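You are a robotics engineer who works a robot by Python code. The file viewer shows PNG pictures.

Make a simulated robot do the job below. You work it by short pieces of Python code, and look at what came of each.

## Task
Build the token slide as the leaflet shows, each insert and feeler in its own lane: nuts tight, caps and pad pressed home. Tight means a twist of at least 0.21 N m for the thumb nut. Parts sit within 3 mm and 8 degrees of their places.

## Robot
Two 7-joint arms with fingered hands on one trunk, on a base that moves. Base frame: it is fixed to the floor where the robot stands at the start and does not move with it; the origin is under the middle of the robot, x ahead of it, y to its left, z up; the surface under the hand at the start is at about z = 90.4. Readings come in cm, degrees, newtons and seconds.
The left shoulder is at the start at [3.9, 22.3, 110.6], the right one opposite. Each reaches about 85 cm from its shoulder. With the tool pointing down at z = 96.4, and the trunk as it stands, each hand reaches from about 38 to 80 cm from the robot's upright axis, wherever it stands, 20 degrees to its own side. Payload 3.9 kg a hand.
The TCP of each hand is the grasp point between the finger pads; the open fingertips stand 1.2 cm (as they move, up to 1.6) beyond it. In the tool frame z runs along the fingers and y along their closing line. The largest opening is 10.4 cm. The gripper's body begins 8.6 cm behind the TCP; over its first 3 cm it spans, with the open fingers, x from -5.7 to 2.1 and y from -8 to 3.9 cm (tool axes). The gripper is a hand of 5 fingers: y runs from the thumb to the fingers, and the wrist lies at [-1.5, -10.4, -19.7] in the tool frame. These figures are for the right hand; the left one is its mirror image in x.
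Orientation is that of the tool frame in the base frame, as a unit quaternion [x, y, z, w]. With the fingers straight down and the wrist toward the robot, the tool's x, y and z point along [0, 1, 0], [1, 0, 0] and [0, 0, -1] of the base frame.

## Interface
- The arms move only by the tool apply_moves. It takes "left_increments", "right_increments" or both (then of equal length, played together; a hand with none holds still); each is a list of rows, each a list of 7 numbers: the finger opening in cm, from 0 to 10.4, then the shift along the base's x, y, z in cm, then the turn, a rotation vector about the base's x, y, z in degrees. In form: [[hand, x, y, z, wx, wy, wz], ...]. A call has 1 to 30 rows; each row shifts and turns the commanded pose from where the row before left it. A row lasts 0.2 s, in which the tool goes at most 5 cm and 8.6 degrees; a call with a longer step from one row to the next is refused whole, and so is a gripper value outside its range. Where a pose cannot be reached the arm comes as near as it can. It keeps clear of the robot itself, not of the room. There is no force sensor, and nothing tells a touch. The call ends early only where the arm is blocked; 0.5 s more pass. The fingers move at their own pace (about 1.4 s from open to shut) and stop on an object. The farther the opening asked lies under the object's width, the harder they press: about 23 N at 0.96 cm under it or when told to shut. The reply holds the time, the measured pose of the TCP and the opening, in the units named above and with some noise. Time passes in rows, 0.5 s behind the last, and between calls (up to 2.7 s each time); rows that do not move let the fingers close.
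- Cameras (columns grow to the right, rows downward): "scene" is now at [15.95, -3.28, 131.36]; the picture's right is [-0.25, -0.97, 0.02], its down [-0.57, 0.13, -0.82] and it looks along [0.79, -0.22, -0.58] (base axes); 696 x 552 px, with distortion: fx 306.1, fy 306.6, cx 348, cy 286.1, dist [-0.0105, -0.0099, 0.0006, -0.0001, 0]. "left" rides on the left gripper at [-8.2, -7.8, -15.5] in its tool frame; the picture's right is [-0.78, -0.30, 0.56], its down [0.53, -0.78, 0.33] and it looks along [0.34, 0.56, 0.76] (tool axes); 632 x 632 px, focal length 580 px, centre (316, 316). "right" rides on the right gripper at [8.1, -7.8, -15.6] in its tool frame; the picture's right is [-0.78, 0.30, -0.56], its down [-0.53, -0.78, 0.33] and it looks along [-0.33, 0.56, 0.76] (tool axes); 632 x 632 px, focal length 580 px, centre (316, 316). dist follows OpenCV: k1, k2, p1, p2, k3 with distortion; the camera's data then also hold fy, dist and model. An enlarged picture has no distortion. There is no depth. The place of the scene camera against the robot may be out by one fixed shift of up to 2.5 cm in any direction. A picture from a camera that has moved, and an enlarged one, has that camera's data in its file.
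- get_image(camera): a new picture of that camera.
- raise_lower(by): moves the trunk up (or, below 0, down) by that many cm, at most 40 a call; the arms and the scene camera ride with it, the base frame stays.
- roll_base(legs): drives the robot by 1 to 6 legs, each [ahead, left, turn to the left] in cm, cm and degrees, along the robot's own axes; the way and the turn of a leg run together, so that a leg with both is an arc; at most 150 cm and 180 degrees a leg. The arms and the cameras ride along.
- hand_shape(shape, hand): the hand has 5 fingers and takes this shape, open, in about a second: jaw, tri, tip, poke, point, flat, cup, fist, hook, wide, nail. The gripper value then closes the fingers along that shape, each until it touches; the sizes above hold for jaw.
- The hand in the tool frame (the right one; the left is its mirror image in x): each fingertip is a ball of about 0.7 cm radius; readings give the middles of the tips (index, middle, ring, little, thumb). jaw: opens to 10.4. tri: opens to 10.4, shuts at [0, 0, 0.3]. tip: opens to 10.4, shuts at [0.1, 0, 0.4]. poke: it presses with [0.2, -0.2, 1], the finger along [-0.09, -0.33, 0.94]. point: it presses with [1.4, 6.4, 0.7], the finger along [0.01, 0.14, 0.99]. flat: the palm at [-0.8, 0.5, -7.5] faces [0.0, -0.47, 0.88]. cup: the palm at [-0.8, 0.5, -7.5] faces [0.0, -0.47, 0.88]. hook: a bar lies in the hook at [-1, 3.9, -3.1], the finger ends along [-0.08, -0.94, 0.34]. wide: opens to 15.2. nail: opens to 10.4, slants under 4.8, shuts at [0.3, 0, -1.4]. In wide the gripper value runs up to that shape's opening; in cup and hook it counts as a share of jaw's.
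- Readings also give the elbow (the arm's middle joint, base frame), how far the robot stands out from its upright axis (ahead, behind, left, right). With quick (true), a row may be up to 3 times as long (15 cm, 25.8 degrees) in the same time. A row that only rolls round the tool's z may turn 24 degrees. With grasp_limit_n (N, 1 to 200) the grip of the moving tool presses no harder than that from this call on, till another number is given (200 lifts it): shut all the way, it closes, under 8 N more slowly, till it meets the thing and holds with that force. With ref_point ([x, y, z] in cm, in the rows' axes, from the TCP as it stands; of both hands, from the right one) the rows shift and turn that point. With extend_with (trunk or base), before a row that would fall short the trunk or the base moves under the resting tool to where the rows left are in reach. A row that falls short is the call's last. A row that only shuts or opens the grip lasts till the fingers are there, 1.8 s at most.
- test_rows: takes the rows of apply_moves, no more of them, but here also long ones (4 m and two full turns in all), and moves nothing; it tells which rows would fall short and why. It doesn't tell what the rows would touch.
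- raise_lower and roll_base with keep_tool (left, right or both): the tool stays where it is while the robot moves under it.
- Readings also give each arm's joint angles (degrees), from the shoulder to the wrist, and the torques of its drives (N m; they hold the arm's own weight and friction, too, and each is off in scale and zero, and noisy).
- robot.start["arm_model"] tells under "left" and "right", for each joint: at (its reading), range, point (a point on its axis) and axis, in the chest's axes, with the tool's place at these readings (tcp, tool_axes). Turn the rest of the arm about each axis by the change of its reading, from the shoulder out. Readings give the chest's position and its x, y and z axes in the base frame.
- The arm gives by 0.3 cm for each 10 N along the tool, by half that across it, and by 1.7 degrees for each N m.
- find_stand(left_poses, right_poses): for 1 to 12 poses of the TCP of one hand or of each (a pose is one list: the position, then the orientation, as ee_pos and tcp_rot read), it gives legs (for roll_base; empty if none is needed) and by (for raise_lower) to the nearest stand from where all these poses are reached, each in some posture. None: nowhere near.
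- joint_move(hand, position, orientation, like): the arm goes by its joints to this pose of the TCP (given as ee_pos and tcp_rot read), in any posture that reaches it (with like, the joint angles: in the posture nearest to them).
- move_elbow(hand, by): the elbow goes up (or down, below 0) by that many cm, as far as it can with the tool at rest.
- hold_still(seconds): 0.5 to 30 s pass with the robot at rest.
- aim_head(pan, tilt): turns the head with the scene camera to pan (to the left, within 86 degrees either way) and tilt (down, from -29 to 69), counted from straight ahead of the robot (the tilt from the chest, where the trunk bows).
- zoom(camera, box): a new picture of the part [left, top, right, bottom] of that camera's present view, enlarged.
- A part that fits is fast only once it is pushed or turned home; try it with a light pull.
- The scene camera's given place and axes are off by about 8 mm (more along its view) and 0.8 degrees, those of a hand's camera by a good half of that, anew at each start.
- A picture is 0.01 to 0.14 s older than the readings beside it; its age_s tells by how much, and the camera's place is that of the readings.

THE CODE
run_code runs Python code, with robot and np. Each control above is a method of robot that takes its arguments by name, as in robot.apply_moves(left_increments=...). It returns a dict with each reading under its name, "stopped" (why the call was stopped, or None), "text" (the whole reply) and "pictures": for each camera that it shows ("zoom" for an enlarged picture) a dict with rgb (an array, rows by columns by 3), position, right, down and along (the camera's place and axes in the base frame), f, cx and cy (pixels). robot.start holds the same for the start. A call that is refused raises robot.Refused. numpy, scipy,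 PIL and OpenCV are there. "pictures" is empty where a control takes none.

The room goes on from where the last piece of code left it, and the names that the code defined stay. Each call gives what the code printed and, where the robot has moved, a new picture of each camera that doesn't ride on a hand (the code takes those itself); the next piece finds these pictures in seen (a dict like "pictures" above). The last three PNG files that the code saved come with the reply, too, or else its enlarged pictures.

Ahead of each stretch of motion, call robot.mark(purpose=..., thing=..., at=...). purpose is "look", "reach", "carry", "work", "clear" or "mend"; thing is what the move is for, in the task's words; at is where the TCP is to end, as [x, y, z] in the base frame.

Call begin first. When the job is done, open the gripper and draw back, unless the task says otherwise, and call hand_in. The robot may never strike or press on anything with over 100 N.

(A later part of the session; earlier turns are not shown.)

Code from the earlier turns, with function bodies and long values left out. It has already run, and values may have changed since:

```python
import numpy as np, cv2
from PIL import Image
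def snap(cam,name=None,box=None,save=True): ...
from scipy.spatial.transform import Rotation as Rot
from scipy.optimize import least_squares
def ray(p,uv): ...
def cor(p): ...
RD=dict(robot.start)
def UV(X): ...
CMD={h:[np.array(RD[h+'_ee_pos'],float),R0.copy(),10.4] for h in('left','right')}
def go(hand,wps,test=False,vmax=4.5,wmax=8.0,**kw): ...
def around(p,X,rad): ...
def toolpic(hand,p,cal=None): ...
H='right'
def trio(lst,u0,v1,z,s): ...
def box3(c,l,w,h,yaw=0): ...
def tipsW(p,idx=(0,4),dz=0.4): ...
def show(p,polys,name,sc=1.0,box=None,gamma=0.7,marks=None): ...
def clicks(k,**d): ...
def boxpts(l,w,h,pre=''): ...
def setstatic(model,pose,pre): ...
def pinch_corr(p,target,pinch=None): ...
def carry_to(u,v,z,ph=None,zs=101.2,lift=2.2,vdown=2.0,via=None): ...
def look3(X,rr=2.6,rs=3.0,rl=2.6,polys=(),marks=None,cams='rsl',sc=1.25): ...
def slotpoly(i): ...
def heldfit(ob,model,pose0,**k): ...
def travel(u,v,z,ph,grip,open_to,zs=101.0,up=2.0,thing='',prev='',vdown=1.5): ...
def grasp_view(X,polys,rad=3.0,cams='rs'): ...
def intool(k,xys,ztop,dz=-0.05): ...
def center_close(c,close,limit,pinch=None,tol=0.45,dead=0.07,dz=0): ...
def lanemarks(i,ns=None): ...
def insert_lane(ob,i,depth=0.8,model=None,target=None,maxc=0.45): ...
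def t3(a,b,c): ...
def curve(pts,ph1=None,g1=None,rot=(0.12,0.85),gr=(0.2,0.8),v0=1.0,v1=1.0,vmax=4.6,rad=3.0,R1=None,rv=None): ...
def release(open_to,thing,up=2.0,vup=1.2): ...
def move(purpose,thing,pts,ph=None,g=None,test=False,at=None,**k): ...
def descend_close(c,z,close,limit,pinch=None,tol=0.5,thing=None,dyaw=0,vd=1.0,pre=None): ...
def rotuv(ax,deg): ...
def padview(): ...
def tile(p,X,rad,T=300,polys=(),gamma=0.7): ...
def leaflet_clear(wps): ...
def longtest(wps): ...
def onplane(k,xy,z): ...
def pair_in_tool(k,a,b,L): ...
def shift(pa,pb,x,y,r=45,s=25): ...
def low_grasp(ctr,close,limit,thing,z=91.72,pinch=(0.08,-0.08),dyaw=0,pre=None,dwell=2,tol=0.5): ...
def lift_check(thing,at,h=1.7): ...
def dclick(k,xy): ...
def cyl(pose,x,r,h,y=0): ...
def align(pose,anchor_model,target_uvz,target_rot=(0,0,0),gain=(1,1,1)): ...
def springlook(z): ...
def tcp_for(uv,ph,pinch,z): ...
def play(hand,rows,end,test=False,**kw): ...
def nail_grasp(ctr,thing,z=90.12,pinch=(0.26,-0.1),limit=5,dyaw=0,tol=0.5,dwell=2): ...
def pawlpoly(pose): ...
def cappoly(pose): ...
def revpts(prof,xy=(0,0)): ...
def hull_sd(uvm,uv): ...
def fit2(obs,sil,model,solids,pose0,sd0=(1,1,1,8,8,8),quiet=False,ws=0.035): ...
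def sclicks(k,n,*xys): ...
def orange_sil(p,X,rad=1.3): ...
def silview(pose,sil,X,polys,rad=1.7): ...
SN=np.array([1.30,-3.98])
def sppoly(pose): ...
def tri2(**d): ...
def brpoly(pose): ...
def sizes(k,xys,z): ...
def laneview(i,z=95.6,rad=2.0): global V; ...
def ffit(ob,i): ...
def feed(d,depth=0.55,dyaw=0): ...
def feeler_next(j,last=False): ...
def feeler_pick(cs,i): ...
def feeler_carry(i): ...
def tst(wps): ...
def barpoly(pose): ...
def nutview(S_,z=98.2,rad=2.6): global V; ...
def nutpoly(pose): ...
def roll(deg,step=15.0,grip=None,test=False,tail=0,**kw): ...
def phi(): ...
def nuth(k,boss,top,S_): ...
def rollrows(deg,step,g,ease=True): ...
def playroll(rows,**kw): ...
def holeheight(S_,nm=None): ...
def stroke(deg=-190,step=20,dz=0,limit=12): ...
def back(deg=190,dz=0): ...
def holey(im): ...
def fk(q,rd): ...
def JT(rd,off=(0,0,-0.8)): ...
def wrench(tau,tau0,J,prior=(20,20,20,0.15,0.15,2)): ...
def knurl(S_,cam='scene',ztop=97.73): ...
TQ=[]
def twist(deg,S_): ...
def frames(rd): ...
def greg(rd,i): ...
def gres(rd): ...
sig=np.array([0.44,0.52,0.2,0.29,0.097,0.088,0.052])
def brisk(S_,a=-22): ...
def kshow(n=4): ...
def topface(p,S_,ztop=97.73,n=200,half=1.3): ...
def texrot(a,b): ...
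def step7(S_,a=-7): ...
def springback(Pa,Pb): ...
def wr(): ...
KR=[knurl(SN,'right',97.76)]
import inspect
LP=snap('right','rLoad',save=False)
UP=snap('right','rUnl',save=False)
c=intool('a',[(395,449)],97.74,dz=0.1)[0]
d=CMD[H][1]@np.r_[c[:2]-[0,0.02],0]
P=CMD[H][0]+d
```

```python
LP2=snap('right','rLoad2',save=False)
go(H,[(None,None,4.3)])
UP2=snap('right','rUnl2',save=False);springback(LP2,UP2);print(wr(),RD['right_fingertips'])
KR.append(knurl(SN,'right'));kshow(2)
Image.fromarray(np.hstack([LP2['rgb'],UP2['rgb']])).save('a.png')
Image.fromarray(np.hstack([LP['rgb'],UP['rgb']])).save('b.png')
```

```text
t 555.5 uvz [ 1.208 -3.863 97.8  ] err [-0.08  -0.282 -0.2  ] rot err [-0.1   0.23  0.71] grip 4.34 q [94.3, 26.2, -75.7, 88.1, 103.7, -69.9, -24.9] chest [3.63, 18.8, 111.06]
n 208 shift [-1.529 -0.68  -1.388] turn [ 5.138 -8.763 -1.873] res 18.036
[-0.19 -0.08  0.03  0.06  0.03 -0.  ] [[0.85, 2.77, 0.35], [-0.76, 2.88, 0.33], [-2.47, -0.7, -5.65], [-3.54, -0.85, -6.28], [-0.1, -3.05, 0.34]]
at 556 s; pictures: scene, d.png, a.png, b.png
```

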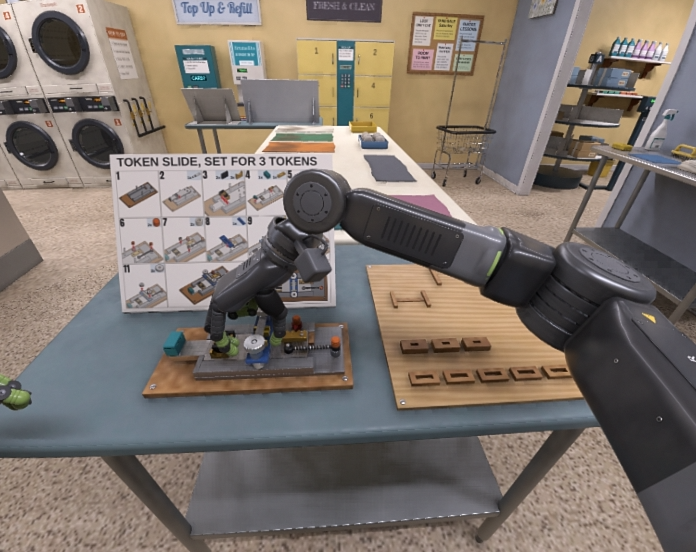

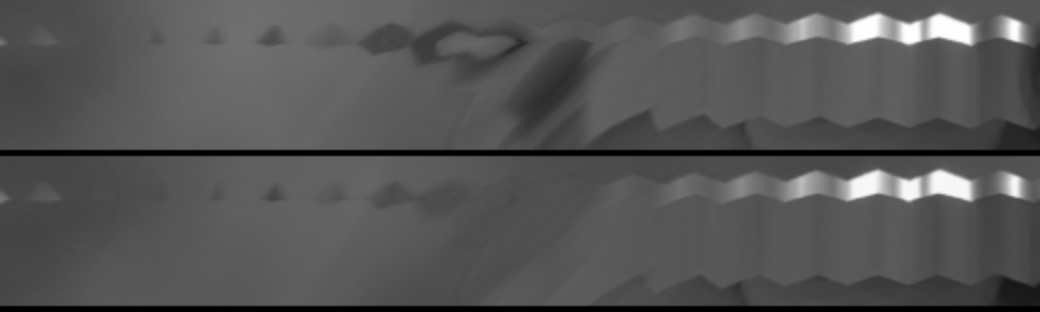

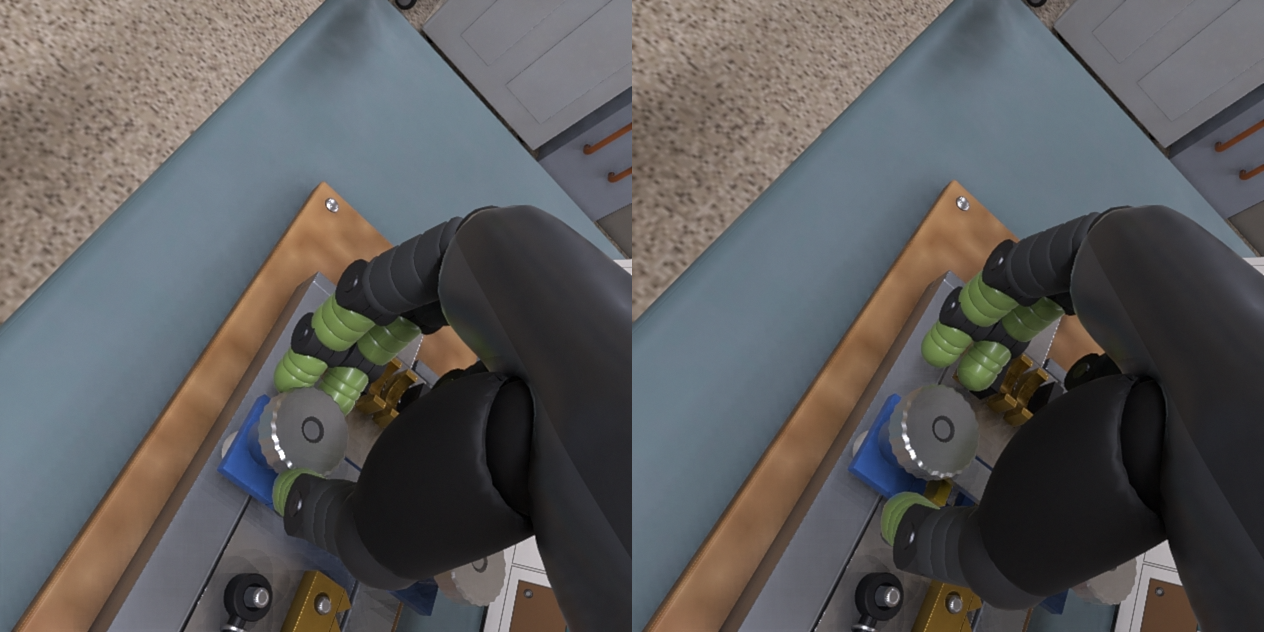

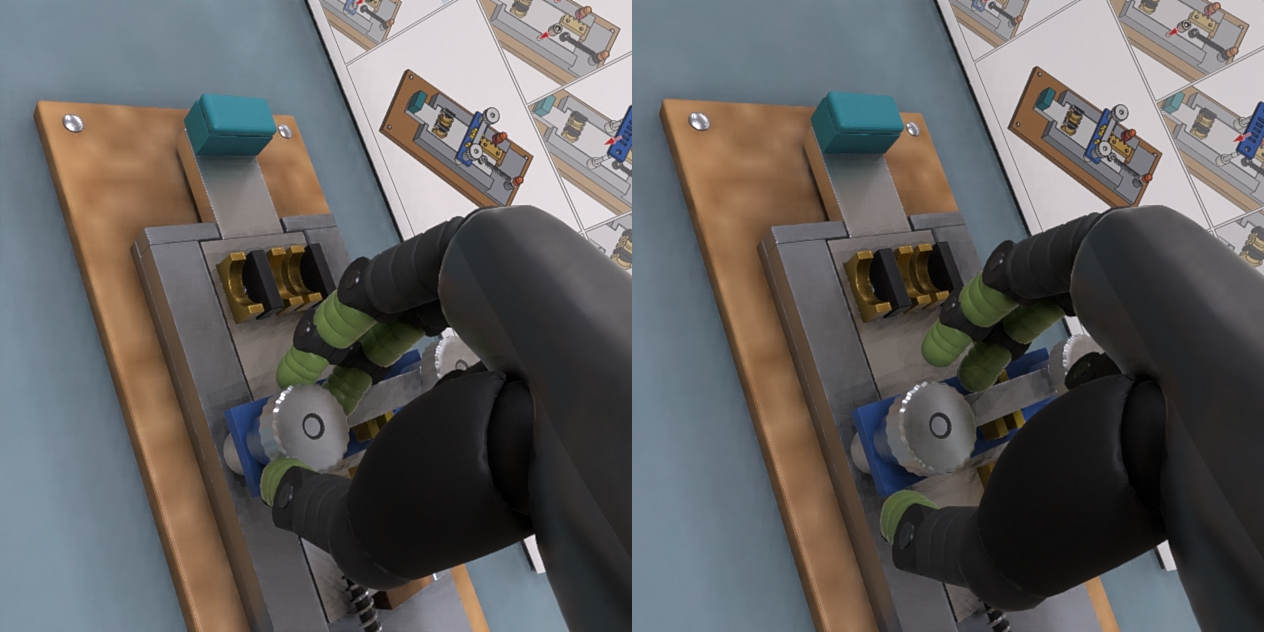

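```python
def springback2(Pa,Pb,floor_poly,near_polys,draw=True):
    ga,gb=[cv2.cvtColor(p['rgb'],cv2.COLOR_RGB2GRAY) for p in(Pa,Pb)];c=cor(Pa);X=[];D=[];vis=Pa['rgb'].copy();K=[]
    for k,(poly,z) in enumerate([(floor_poly,0.0)]+near_polys):
        if poly is None: continue
        m=np.zeros_like(ga);cv2.fillPoly(m,[np.array(poly,np.int32)],255)
        pts=cv2.goodFeaturesToTrack(ga,150,0.03,7,mask=m);p2,st,_=cv2.calcOpticalFlowPyrLK(ga,gb,pts,None,winSize=(17,17),criteria=(3,50,0.001))
        for a,b in zip(pts[st[:,0]==1,0],p2[st[:,0]==1,0]):
            o,v=ray(c,a);X.append(o+v*(z-o[2])/v[2]);D.append(b-a);K.append(k);cv2.circle(vis,tuple(int(x) for x in a),2,(255,0,0),-1)
    X=np.array(X);d=np.array(D);K=np.array(K);Rc=np.array([c['right'],c['down'],c['along']]);o=np.array(c['position']);T0=CMD[H][0]
    def pr(x):
        Q_=Rot.from_rotvec(np.radians(x[3:])).as_matrix();oo=T0+x[:3]+Q_@(o-T0);cc=(X-oo)@(Rc@Q_.T).T;return cc[:,:2]/cc[:,2:]*c['f']
    p0=pr(np.zeros(6));s=least_squares(lambda x:(pr(x)-p0-d).ravel(),np.zeros(6),loss='soft_l1',f_scale=0.15)
    print('n',len(X),'shift',s.x[:3].round(3),'turn',s.x[3:].round(3),'res',np.median(np.abs(s.fun)).round(3),[np.median(d[K==k],0).round(2) for k in set(K)])
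    if draw: Image.fromarray(vis).save('c.png')
springback2(LP2,UP2,[(5,5),(300,5),(5,290)],[([(305,175),(345,175),(345,220),(305,220)],91.5),([(215,565),(345,565),(345,630),(215,630)],94.5),([(215,440),(250,400),(260,470),(230,490)],94.5),([(365,365),(400,365),(400,400),(365,420)],94.5)])
```

```text
n 115 shift [-0.05   0.088 -0.594] turn [-2.07  -2.628  4.049] res 17.036 [array([ 29.  , -25.33], dtype=float32), array([-1.24, -1.68], dtype=float32), array([-0.86, -0.81], dtype=float32), array([-0.69, -1.62], dtype=float32), array([-0.89, -6.11], dtype=float32)]
at 556 s; pictures: c.png
```

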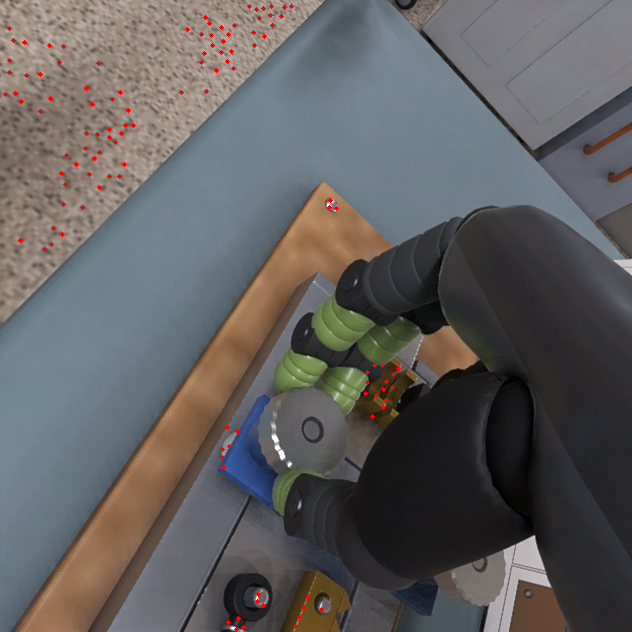

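```python
src=inspect.getsource(springback2).replace("winSize=(17,17),","winSize=(21,21),maxLevel=0,");exec(src)
springback2(LP2,UP2,[(5,5),(300,5),(5,290)],[([(305,175),(345,175),(345,220),(305,220)],91.5),([(215,565),(345,565),(345,630),(215,630)],94.5),([(215,440),(250,400),(260,470),(230,490)],94.5),([(365,365),(400,365),(400,400),(365,420)],94.5)],draw=False)
springback2(LP2,UP2,[(5,5),(300,5),(5,290)],[([(305,175),(345,175),(345,220),(305,220)],91.5),([(215,565),(345,565),(345,630),(215,630)],94.5),([(420,0),(630,0),(630,200),(560,170)],20)],draw=False)
for p in (LP,UP,LP2,UP2): print(p.get('age_s'),p['rd'].get('time'),list(p['rd'].keys())[:8])
```

```text
n 189 shift [ 0.062 -0.004 -0.013] turn [-0.086 -0.001 -0.201] res 0.09 [array([-1.2 , -1.85], dtype=float32), array([-1.24, -1.64], dtype=float32), array([-0.83, -0.78], dtype=float32), array([-0.86, -2.18], dtype=float32), array([-1.03, -1.36], dtype=float32)]
n 223 shift [ 0.063 -0.001 -0.013] turn [-0.091  0.015 -0.213] res 0.135 [array([-1.2 , -1.85], dtype=float32), array([-1.24, -1.64], dtype=float32), array([-0.83, -0.78], dtype=float32), array([ 0.12, -2.8 ], dtype=float32)]
0.022 None ['stopped', 'taken']
0.046 None ['stopped', 'taken']
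0.031 None ['stopped', 'taken']
0.02 None ['stopped', 'taken']
at 556 s; pictures: none, as the robot has not moved
```

```python
for ph,_,rd in TQ[-40:]:
    try:
        w=wrench(gres(rd),np.zeros(7),JT(rd),prior=(20,20,20,0.3,0.3,2))[0]
        f=rd['right_fingertips']
        print(rd.get('time'),round(ph),UV(np.array(rd['right_ee_pos'])).round(2),rd['right_shape'],rd['right_grip_width'],f[0],f[1],f[4],w)
    except Exception as e: print('x',e)
src=inspect.getsource(springback).replace("winSize=(17,17),","winSize=(21,21),maxLevel=1,");exec(src);springback(LP,UP)
```

```text
None 84 [ 1.4   4.06 97.73] tri 1.93 [0.93, 1.61, 0.43] [-0.87, 1.77, 0.5] [-0.2, -1.8, 0.28] [ 1.07  1.95  1.03  0.01 -0.21 -0.28]
None 78 [ 1.37  4.05 97.74] tri 2.01 [0.91, 1.67, 0.44] [-0.97, 1.8, 0.34] [0.02, -1.75, 0.25] [ 1.63  2.28  1.26 -0.09 -0.08 -0.2 ]
None 56 [ 1.38  3.94 97.81] tri 1.97 [0.95, 1.55, 0.49] [-1.04, 1.78, 0.31] [-0.22, -1.78, 0.38] [ 2.33 -0.1   0.95  0.22 -0.12 -0.21]
None 34 [ 1.34  3.98 97.83] tri 1.97 [0.94, 1.64, 0.25] [-1.04, 1.78, 0.31] [-0.3, -1.86, 0.27] [ 2.72 -1.52  1.16  0.06 -0.23 -0.35]
None 27 [ 1.22  4.07 97.8 ] tri 1.99 [0.85, 1.6, 0.33] [-1.04, 1.78, 0.31] [-0.3, -1.86, 0.27] [ 3.37 -0.96  1.83 -0.18  0.02 -0.39]
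None 20 [ 1.18  4.08 97.81] tri 1.99 [0.85, 1.6, 0.33] [-1.04, 1.78, 0.31] [-0.23, -1.74, 0.37] [ 3.79 -1.34  2.   -0.05 -0.11 -0.41]
None 93 [ 1.34 -3.72 97.75] tri 2.05 [0.97, 1.77, 0.26] [-0.92, 1.64, 0.32] [-0.18, -1.89, 0.16] [-4.02 -1.03  2.44  0.05 -0.09 -0.17]
None 71 [ 1.35 -3.85 97.85] tri 2.01 [0.91, 1.56, 0.41] [-0.88, 1.72, 0.4] [0.15, -1.92, 0.26] [-0.89 -0.58  2.86  0.19 -0.24 -0.18]
None 64 [ 1.35 -3.87 97.84] tri 2.01 [1.06, 1.61, 0.42] [-0.88, 1.72, 0.4] [0.15, -1.92, 0.26] [ 0.66 -1.75  3.11 -0.13 -0.16 -0.36]
None 54 [ 1.32 -3.89 97.85] tri 2.01 [0.97, 1.59, 0.31] [-0.88, 1.72, 0.4] [0.08, -1.89, 0.19] [ 1.76 -0.5   2.5  -0.12 -0.13 -0.32]
None 44 [ 1.32 -3.89 97.86] tri 2.01 [0.97, 1.59, 0.31] [-0.88, 1.72, 0.4] [-0.03, -1.73, 0.17] [ 0.72 -1.85  2.33 -0.16 -0.32 -0.46]
None 103 [ 1.22 -3.89 97.77] tri 1.98 [0.88, 1.59, 0.42] [-0.97, 1.63, 0.41] [-0.29, -1.89, 0.24] [ 2.06  0.72  2.09  0.02 -0.24 -0.3 ]
None 96 [ 1.18 -3.89 97.75] tri 1.81 [0.97, 1.5, 0.38] [-0.7, 1.64, 0.4] [-0.47, -1.91, 0.24] [ 1.13  0.28  0.83 -0.03 -0.02 -0.14]
n 221 shift [ 0.128 -0.106  0.042] turn [-0.104  0.08  -0.299] res 0.108
at 556 s; pictures: none, as the robot has not moved
```

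```python
nutview(SN,97.73,2.6)
```

```text
at 556 s; pictures: a.png, b.png, c.png
```

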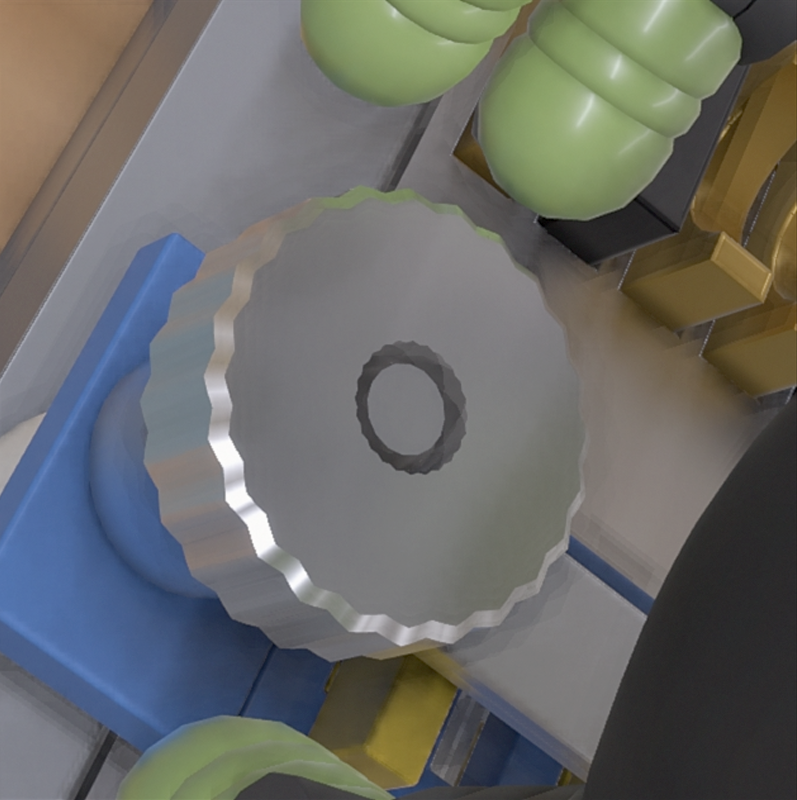

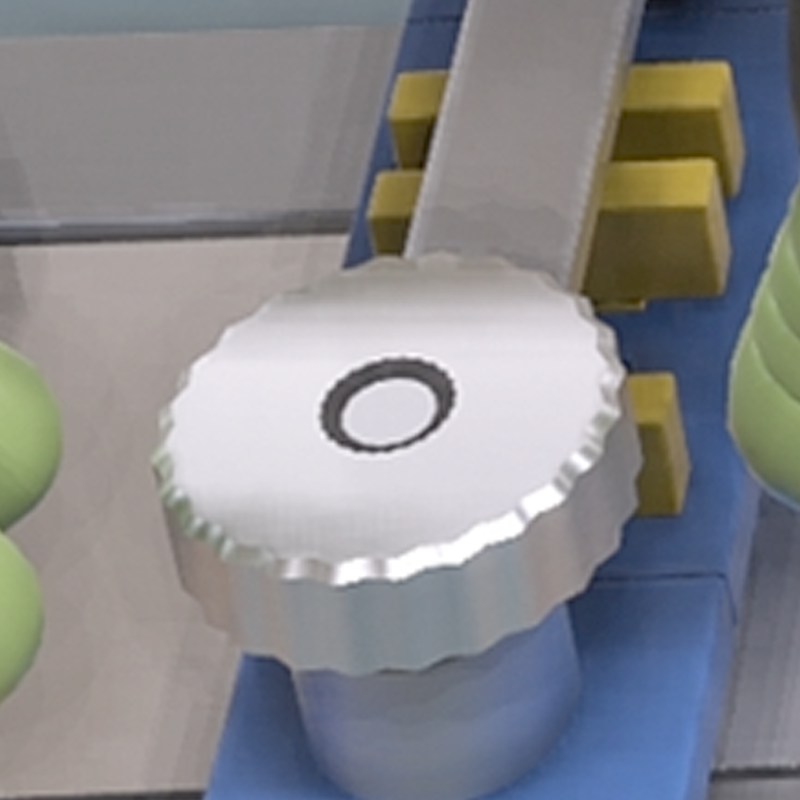

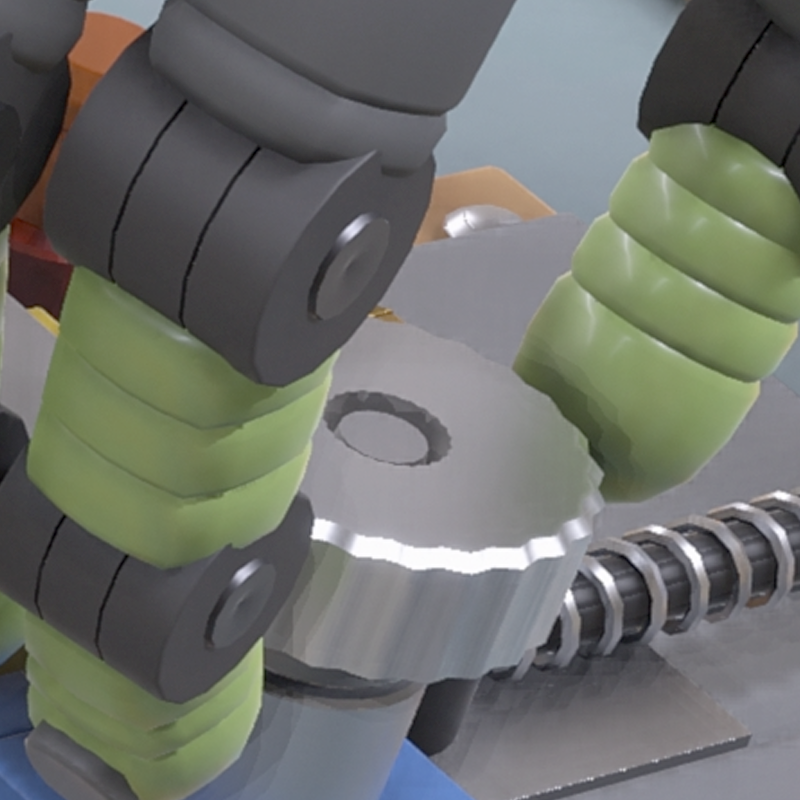

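```python
c=intool('a',[(411,407)],97.74,dz=0.1)[0]
for nm,p,uv in(('LP',LP,(313,426)),('UP',UP,(939-632,426)),('LP2',LP2,(312.5,429)),('UP2',UP2,(942.5-632,428))):
    q=toolpic('right',p);oo,v=ray(q,np.array(uv,float));print(nm,(oo+v*(0.36-oo[2])/v[2]).round(2))
print(sig)
for ph,_,rd in TQ[-10:]: print(round(ph),*wrench(gres(rd),np.zeros(7),JT(rd),prior=(20,20,20,0.3,0.3,2)),JT(rd)[:,5].round(2))
```

```text
in tool [[0.02, -0.06, 0.36]] mean [ 0.02 -0.06  0.36]
LP [0.   0.06 0.36]
UP [ 0.21 -0.06  0.36]
LP2 [-0.01 -0.04  0.36]
UP2 [ 0.07 -0.05  0.36]
[0.44  0.52  0.2   0.29  0.097 0.088 0.052]
34 [ 2.72 -1.52  1.16  0.06 -0.23 -0.35] [0.98 0.99 0.55 0.21 0.21 0.11] [ 0.   -0.98  0.16  0.99  0.02  0.45 -0.8 ]
27 [ 3.37 -0.96  1.83 -0.18  0.02 -0.39] [0.97 1.   0.56 0.21 0.21 0.12] [ 0.   -0.98  0.17  0.98  0.01  0.51 -0.8 ]
20 [ 3.79 -1.34  2.   -0.05 -0.11 -0.41] [0.96 1.01 0.56 0.21 0.21 0.12] [ 0.   -0.98  0.18  0.98 -0.01  0.55 -0.8 ]
93 [-4.02 -1.03  2.44  0.05 -0.09 -0.17] [1.   0.93 0.56 0.21 0.21 0.14] [ 0.   -1.    0.02  0.98  0.19 -0.22 -0.8 ]
71 [-0.89 -0.58  2.86  0.19 -0.24 -0.18] [0.93 1.   0.57 0.22 0.2  0.13] [ 0.   -0.99  0.1   0.99  0.12  0.11 -0.8 ]
64 [ 0.66 -1.75  3.11 -0.13 -0.16 -0.36] [0.92 1.02 0.58 0.22 0.2  0.12] [ 0.   -0.99  0.12  0.99  0.1   0.21 -0.8 ]
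54 [ 1.76 -0.5   2.5  -0.12 -0.13 -0.32] [0.89 1.05 0.58 0.22 0.2  0.12] [ 0.   -0.99  0.15  0.98  0.07  0.36 -0.8 ]
44 [ 0.72 -1.85  2.33 -0.16 -0.32 -0.46] [0.87 1.07 0.59 0.22 0.2  0.12] [ 0.   -0.98  0.17  0.98  0.04  0.46 -0.8 ]
103 [ 2.06  0.72  2.09  0.02 -0.24 -0.3 ] [1.03 0.9  0.57 0.21 0.21 0.14] [ 0.   -1.   -0.03  0.97  0.24 -0.33 -0.8 ]
96 [ 1.13  0.28  0.83 -0.03 -0.02 -0.14] [1.01 0.92 0.57 0.21 0.21 0.13] [ 0.   -1.   -0.02  0.97  0.23 -0.26 -0.8 ]
at 556 s; pictures: none, as the robot has not moved
```

```python
P=CMD[H][0]+CMD[H][1]@np.array([-0.06,-0.08,0])
robot.mark(purpose='work',thing='near thumb nut',at=[float(x) for x in P])
go(H,[(P,None,4.3),(None,None,0.0),(None,None,None),(None,None,None),(None,None,None),(None,None,None)],grasp_limit_n=200)
print(RD['right_fingertips'],wr());KR.append(knurl(SN,'right'))
PN=np.array([0,-0.9,0.]);step7(SN,-12);print(RD['right_fingertips']);kshow(2)
```

```text
t 558.0 uvz [ 1.368 -3.689 97.74 ] err [ 0.007 -0.387 -0.26 ] rot err [-0.1   0.23  0.59] grip 2.01 q [94.3, 26.4, -75.7, 88.1, 103.7, -69.9, -25.1] chest [3.69, 18.78, 111.06]
[[1.07, 1.69, 0.37], [-1.0, 1.5, 0.28], [-2.55, -0.56, -6.41], [-3.58, -0.77, -6.91], [-0.05, -1.92, 0.3]] [-2.37  0.52  0.24  0.05  0.03  0.06]
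t 558.7 uvz [ 1.378 -3.687 97.74 ] err [-0.178 -0.361 -0.26 ] rot err [0.39 0.29 0.63] grip 1.99 q [96.9, 28.8, -79.2, 93.7, 97.7, -64.4, -9.0] chest [3.6, 18.76, 110.89]
84 [ 0.41  0.16  0.88 -0.83 -0.13  0.45  0.03] [1.02, -0.89, -0.31] [2.24 0.53 1.42 0.1  0.19 0.05]
[[1.02, 1.7, 0.27], [-0.89, 1.49, 0.32], [-2.42, -0.37, -6.61], [-3.7, -0.51, -7.0], [-0.31, -1.9, 0.22]]
at 559 s; pictures: scene, d.png
```

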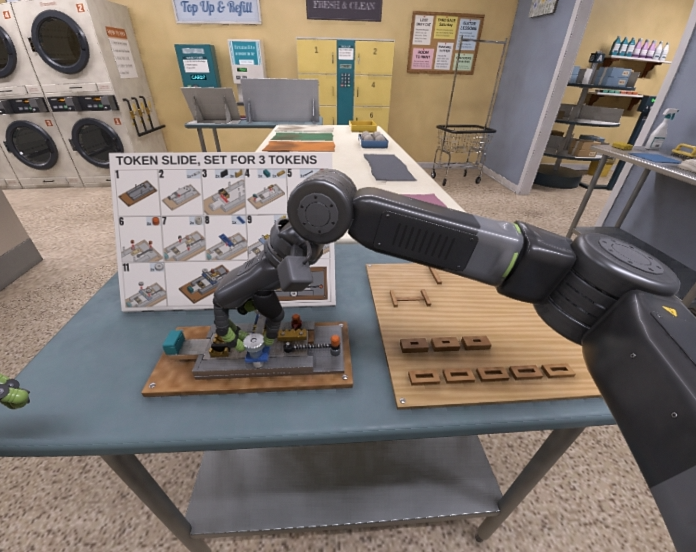

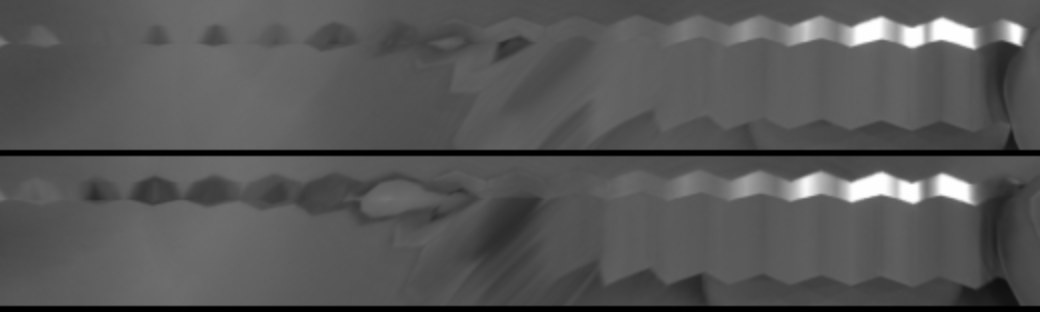

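```python
PN=np.array([0,-2.6,0.]);step7(SN,-8);print(RD['right_fingertips']);kshow(3)
```

```text
t 559.5 uvz [ 1.346 -3.418 97.83 ] err [-0.246 -0.251 -0.17 ] rot err [0.16 0.2  1.05] grip 1.98 q [98.1, 29.5, -80.6, 96.3, 92.6, -63.1, 1.3] chest [3.58, 18.81, 110.89]
76 [ 1.16  1.07  0.62 -0.87 -0.49  0.28  0.05] [0.91, -0.87, -0.31] [ 1.95 -0.53  1.37  0.05 -0.07 -0.18]
[[0.91, 1.83, 0.33], [-0.87, 1.44, 0.27], [-2.42, -0.37, -6.61], [-3.7, -0.48, -7.1], [-0.31, -1.9, 0.22]]
at 559 s; pictures: scene, d.png
```

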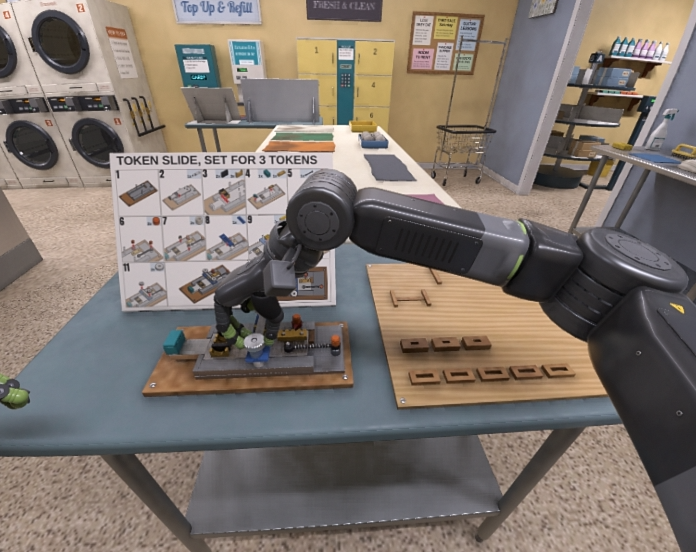

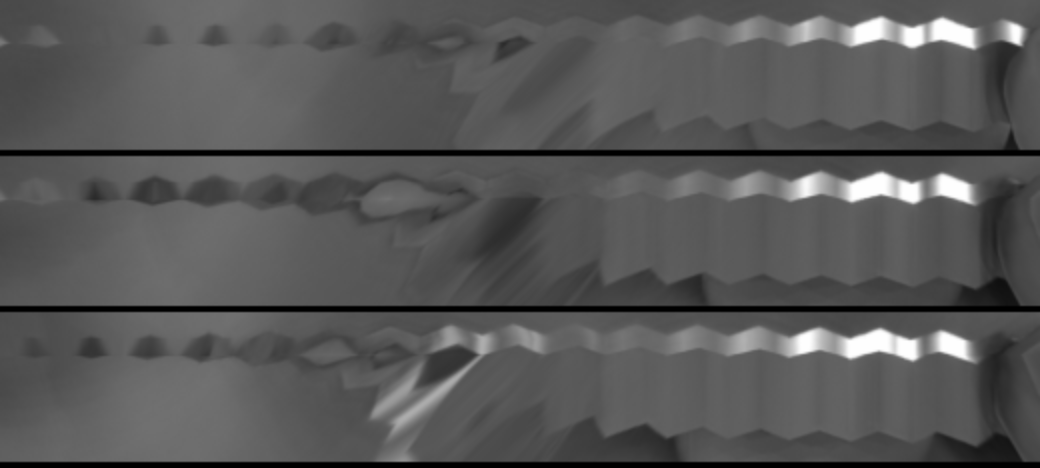

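```python
def circ3(f):
    p=np.array([f[0][:2],f[1][:2],f[4][:2]]);A=2*(p[1:]-p[0]);b=(p[1:]**2).sum(1)-(p[0]**2).sum();c=np.linalg.solve(A,b)
    return c.round(2),round(float(np.linalg.norm(p[0]-c)),2),np.degrees(np.arctan2((p-c)[:,0],np.abs((p-c)[:,1]))).round(0)
for ph,_,rd in TQ:
    print(round(ph),rd['right_grip_width'],*circ3(rd['right_fingertips']),[rd['right_fingertips'][i][2] for i in (0,1,4)],gres(rd).round(2),rd['text'][:30].replace('\n',' ') if 'text' in rd else '')
nutview(SN,97.73,3.2)
```

```text
84 1.93 [-0.11  0.06] 1.87 [ 34. -24.  -3.] [0.43, 0.5, 0.28] [ 1.33 -0.11  0.66  0.08 -0.06  0.78  0.13] 
78 2.01 [-0.14  0.12] 1.87 [ 34. -26.   5.] [0.44, 0.34, 0.25] [ 1.45 -0.6   0.72 -0.15 -0.09  0.73  0.12] 
56 1.97 [-0.23  0.09] 1.87 [ 39. -26.   0.] [0.49, 0.31, 0.38] [ 0.24  1.26  0.88 -0.88 -0.5   0.49  0.16] 
34 1.97 [-0.17  0.06] 1.93 [ 35. -27.  -4.] [0.25, 0.31, 0.27] [ 0.39  2.07  0.51 -1.41 -0.97 -0.15  0.19] 
27 1.99 [-0.25  0.05] 1.91 [ 35. -24.  -1.] [0.33, 0.31, 0.27] [ 1.48  1.26  0.33 -1.84 -0.9  -0.29  0.18] 
20 1.99 [-0.25  0.11] 1.85 [ 36. -25.   0.] [0.33, 0.31, 0.37] [ 2.06  1.89  0.31 -1.92 -1.11 -0.26  0.27] 
93 2.05 [0.14 0.02] 1.94 [ 25. -33. -10.] [0.26, 0.32, 0.16] [ 0.69 -0.07  0.69  1.1   0.74 -0.27  0.24] 
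71 2.01 [-0.13 -0.03] 1.91 [ 33. -23.   9.] [0.41, 0.4, 0.26] [ 0.77  0.81  1.48  0.17 -0.09  0.37  0.11] 
64 2.01 [-0.  0.] 1.93 [ 34. -27.   5.] [0.42, 0.4, 0.26] [ 1.53  1.21  1.01 -0.88 -0.56 -0.16  0.13] 
54 2.01 [-0.07  0.  ] 1.9 [ 33. -25.   5.] [0.31, 0.4, 0.19] [ 1.44  0.85  0.94 -1.07 -0.7  -0.04  0.11] 
44 2.01 [-0.06  0.09] 1.82 [ 35. -27.   1.] [0.31, 0.4, 0.17] [ 1.72  1.34  0.49 -0.85 -0.78 -0.5   0.12] 
103 1.98 [-0.08 -0.02] 1.88 [ 31. -28.  -6.] [0.42, 0.41, 0.24] [ 1.7   0.8   1.09 -0.53 -0.46  0.78  0.05] 
96 1.81 [-0.  -0.1] 1.87 [ 31. -22. -14.] [0.38, 0.4, 0.24] [ 0.9   0.35  0.33 -0.44 -0.2   0.28  0.07] 
84 1.99 [ 0.25 -0.06] 1.92 [ 24. -36. -17.] [0.27, 0.32, 0.22] [ 0.41  0.16  0.88 -0.83 -0.13  0.45  0.03] 
76 1.98 [ 0.39 -0.07] 1.96 [ 15. -40. -21.] [0.33, 0.27, 0.22] [ 1.16  1.07  0.62 -0.87 -0.49  0.28  0.05]
at 559 s; pictures: a.png, b.png, c.png
```

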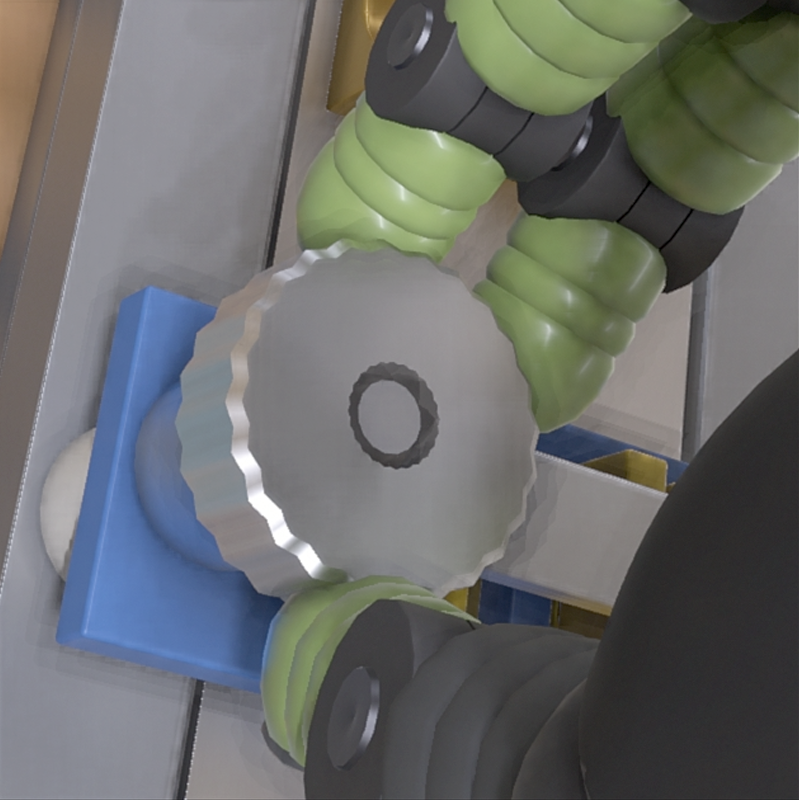

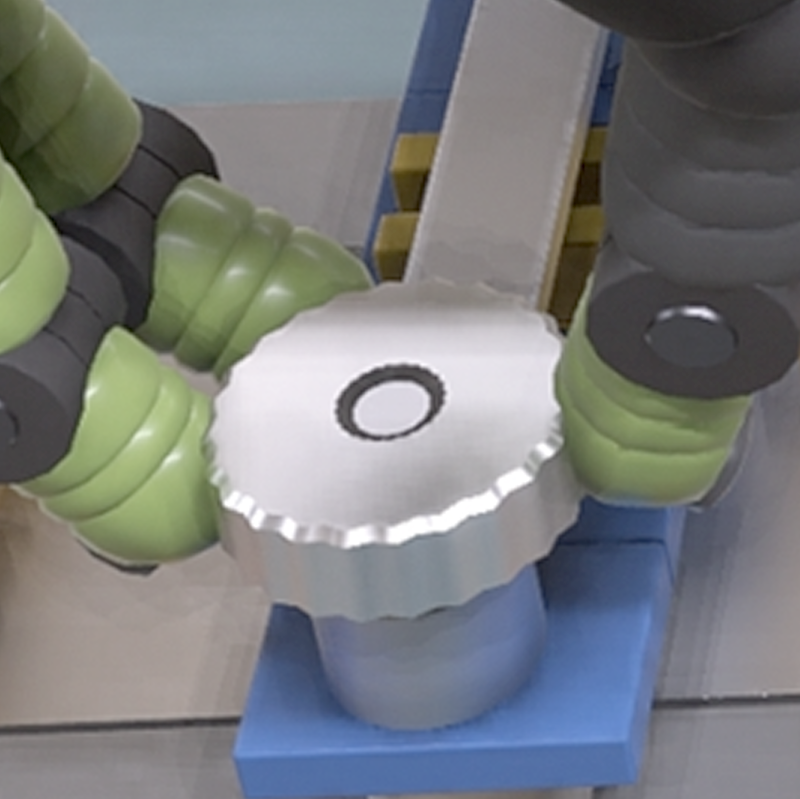

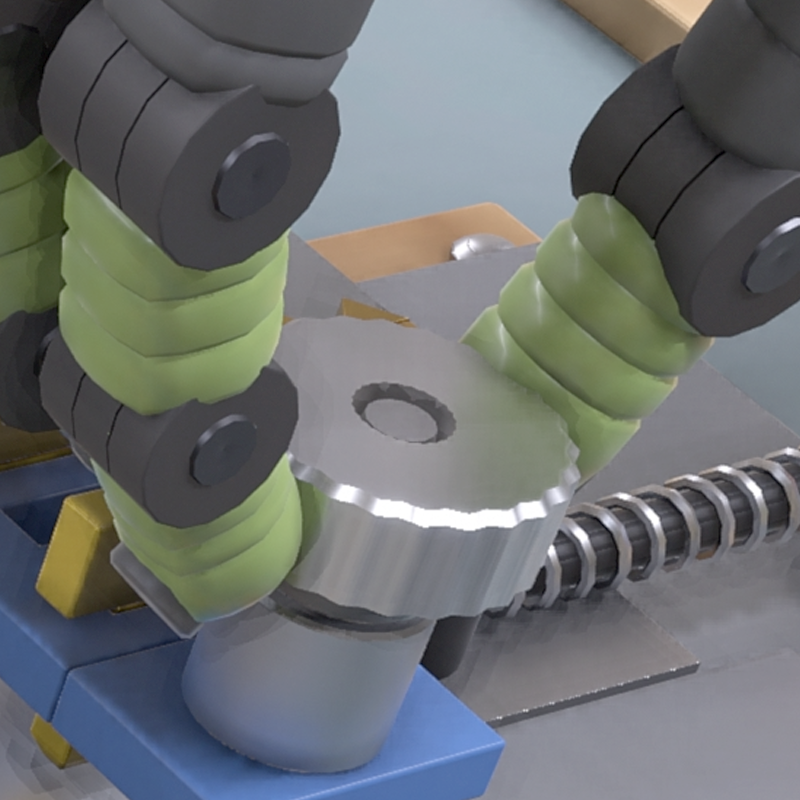

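```python
PN=np.zeros(3)
robot.mark(purpose='mend',thing='near thumb nut',at=[float(x) for x in CMD[H][0]])
go(H,[(None,None,4.0),(CMD[H][0]+CMD[H][1]@np.array([0.6,0,0]),None,4.0)])
nutview(SN,97.73,2.6)
```

```text
t 561.2 uvz [ 1.267 -3.8   97.86 ] err [-0.063 -0.355 -0.14 ] rot err [0.02 0.11 0.58] grip 3.92 q [98.2, 29.5, -80.8, 97.4, 91.8, -63.0, 3.0] chest [3.64, 18.79, 110.89]
at 561 s; pictures: scene, a.png, b.png, c.png
```

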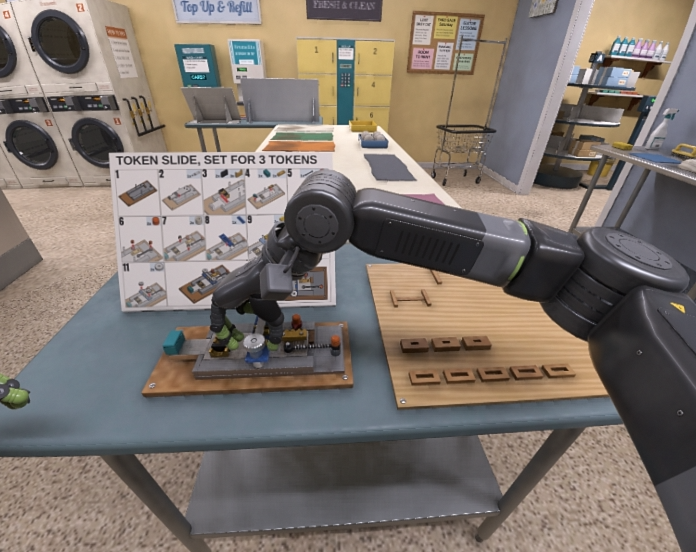

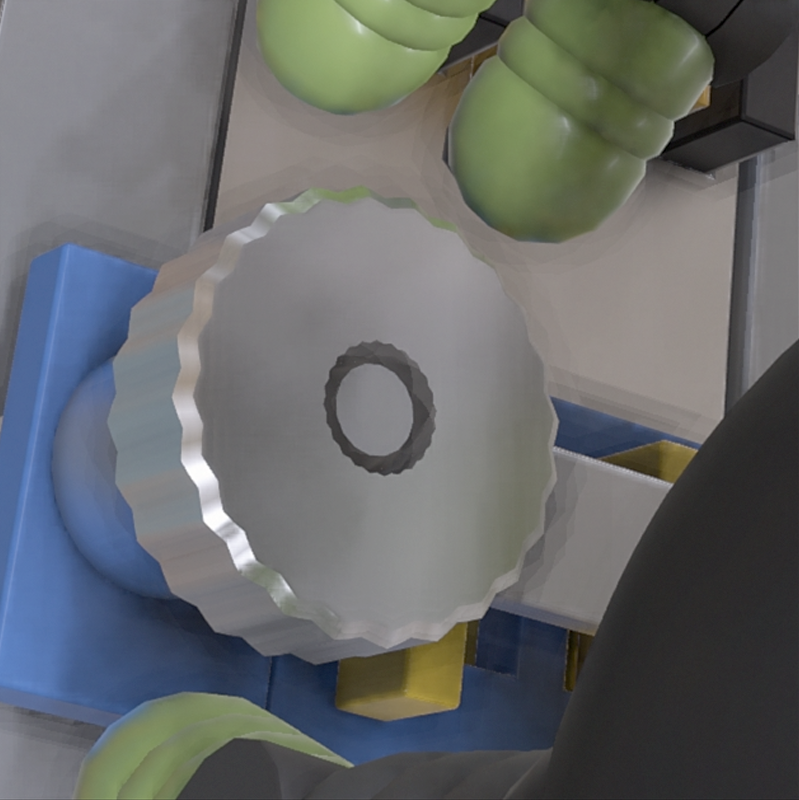

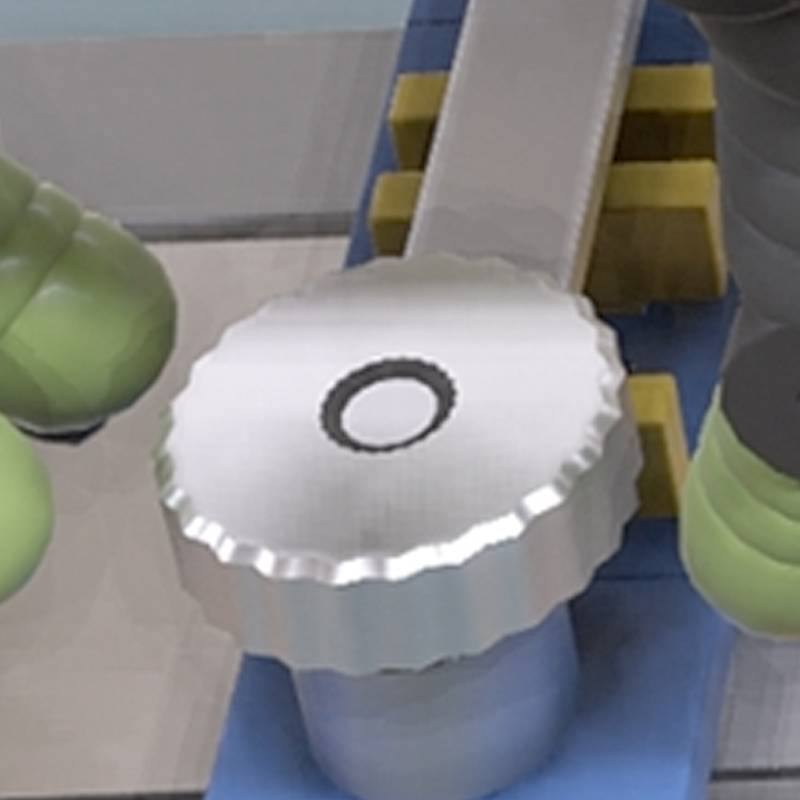

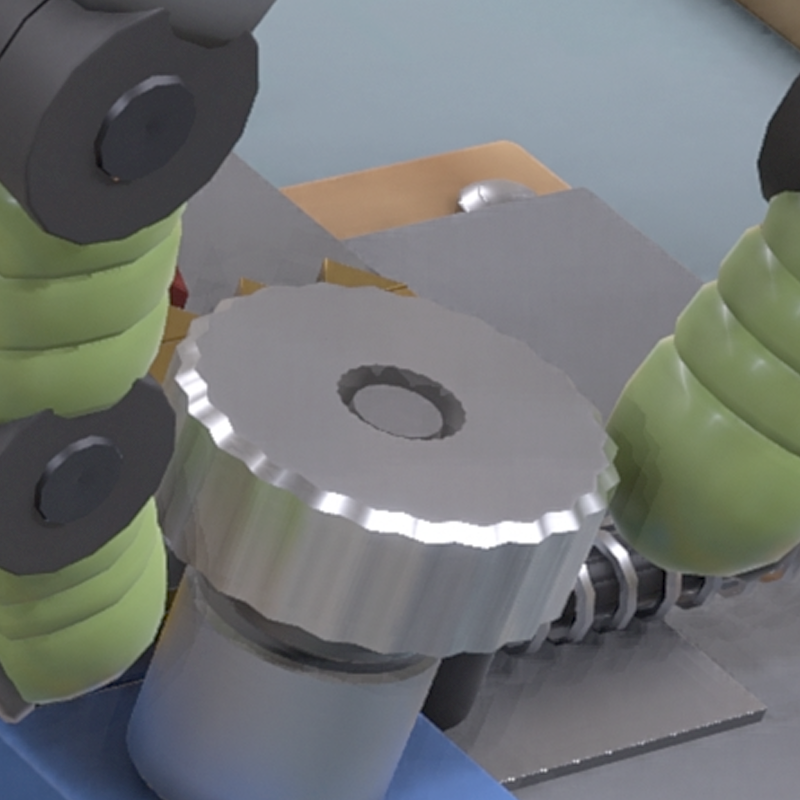

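```python
c=intool('a',[(380,408)],97.74,dz=0.1)[0]; d=CMD[H][1]@np.r_[c[:2]-[-0.1,0.03],0];print(d)
P=CMD[H][0]+d
robot.mark(purpose='work',thing='near thumb nut',at=[float(x) for x in P])
go(H,[(P,None,4.0),(None,None,0.0)],grasp_limit_n=200)
GP=[snap('right',None,box=[220,280,420,540])];print(circ3(RD['right_fingertips']),wr())
for i in range(3):
    go(H,[(None,None,None),(None,None,None)])
    GP.append(snap('right',None,box=[220,280,420,540]));print(circ3(RD['right_fingertips']),wr())
g=[cv2.cvtColor(p['rgb'],cv2.COLOR_RGB2GRAY).astype(np.float32) for p in GP]
Image.fromarray(np.hstack([(128+3*(g[i+1]-g[i])).clip(0,255).astype(np.uint8) for i in range(3)])).save('a.png');Image.fromarray(GP[-1]['rgb']).save('b.png')
```

```text
in tool [[-0.01, -0.09, 0.36]] mean [-0.01 -0.09  0.36]
[-0.131 -0.068  0.   ]
t 563.0 uvz [ 1.328 -3.748 97.81 ] err [ 0.108 -0.357 -0.19 ] rot err [0.02 0.11 0.58] grip 1.98 q [98.2, 29.7, -80.7, 97.6, 91.8, -63.0, 3.1] chest [3.65, 18.75, 110.89]
(array([0.07, 0.09]), 1.87, array([ 32., -33.,   1.])) [-0.11  2.61  0.37 -0.17 -0.14 -0.11]
t 563.5 uvz [ 1.326 -3.789 97.81 ] err [ 0.068 -0.347 -0.19 ] rot err [0.02 0.11 0.83] grip 1.96 q [98.2, 29.7, -80.8, 97.6, 91.8, -63.1, 3.0] chest [3.64, 18.73, 110.89]
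(array([0.07, 0.09]), 1.87, array([ 32., -33.,   1.])) [ 0.71  2.33  1.02 -0.01  0.04  0.04]
t 564.0 uvz [ 1.318 -3.801 97.81 ] err [ 0.058 -0.337 -0.19 ] rot err [-0.09  0.14  0.83] grip 1.97 q [98.2, 29.7, -80.8, 97.6, 91.8, -63.1, 3.0] chest [3.63, 18.73, 110.89]
(array([-0.03,  0.06]), 1.84, array([ 29., -30.,   4.])) [1.31 2.24 1.25 0.   0.1  0.05]
t 564.5 uvz [ 1.318 -3.801 97.81 ] err [ 0.058 -0.337 -0.19 ] rot err [-0.09  0.14  0.83] grip 1.97 q [98.2, 29.7, -80.8, 97.6, 91.8, -63.1, 3.0] chest [3.63, 18.73, 110.89]
(array([-0.03,  0.06]), 1.84, array([ 29., -30.,   4.])) [ 0.99  2.5   1.24 -0.01  0.03  0.01]
at 565 s; pictures: scene, a.png, b.png
```

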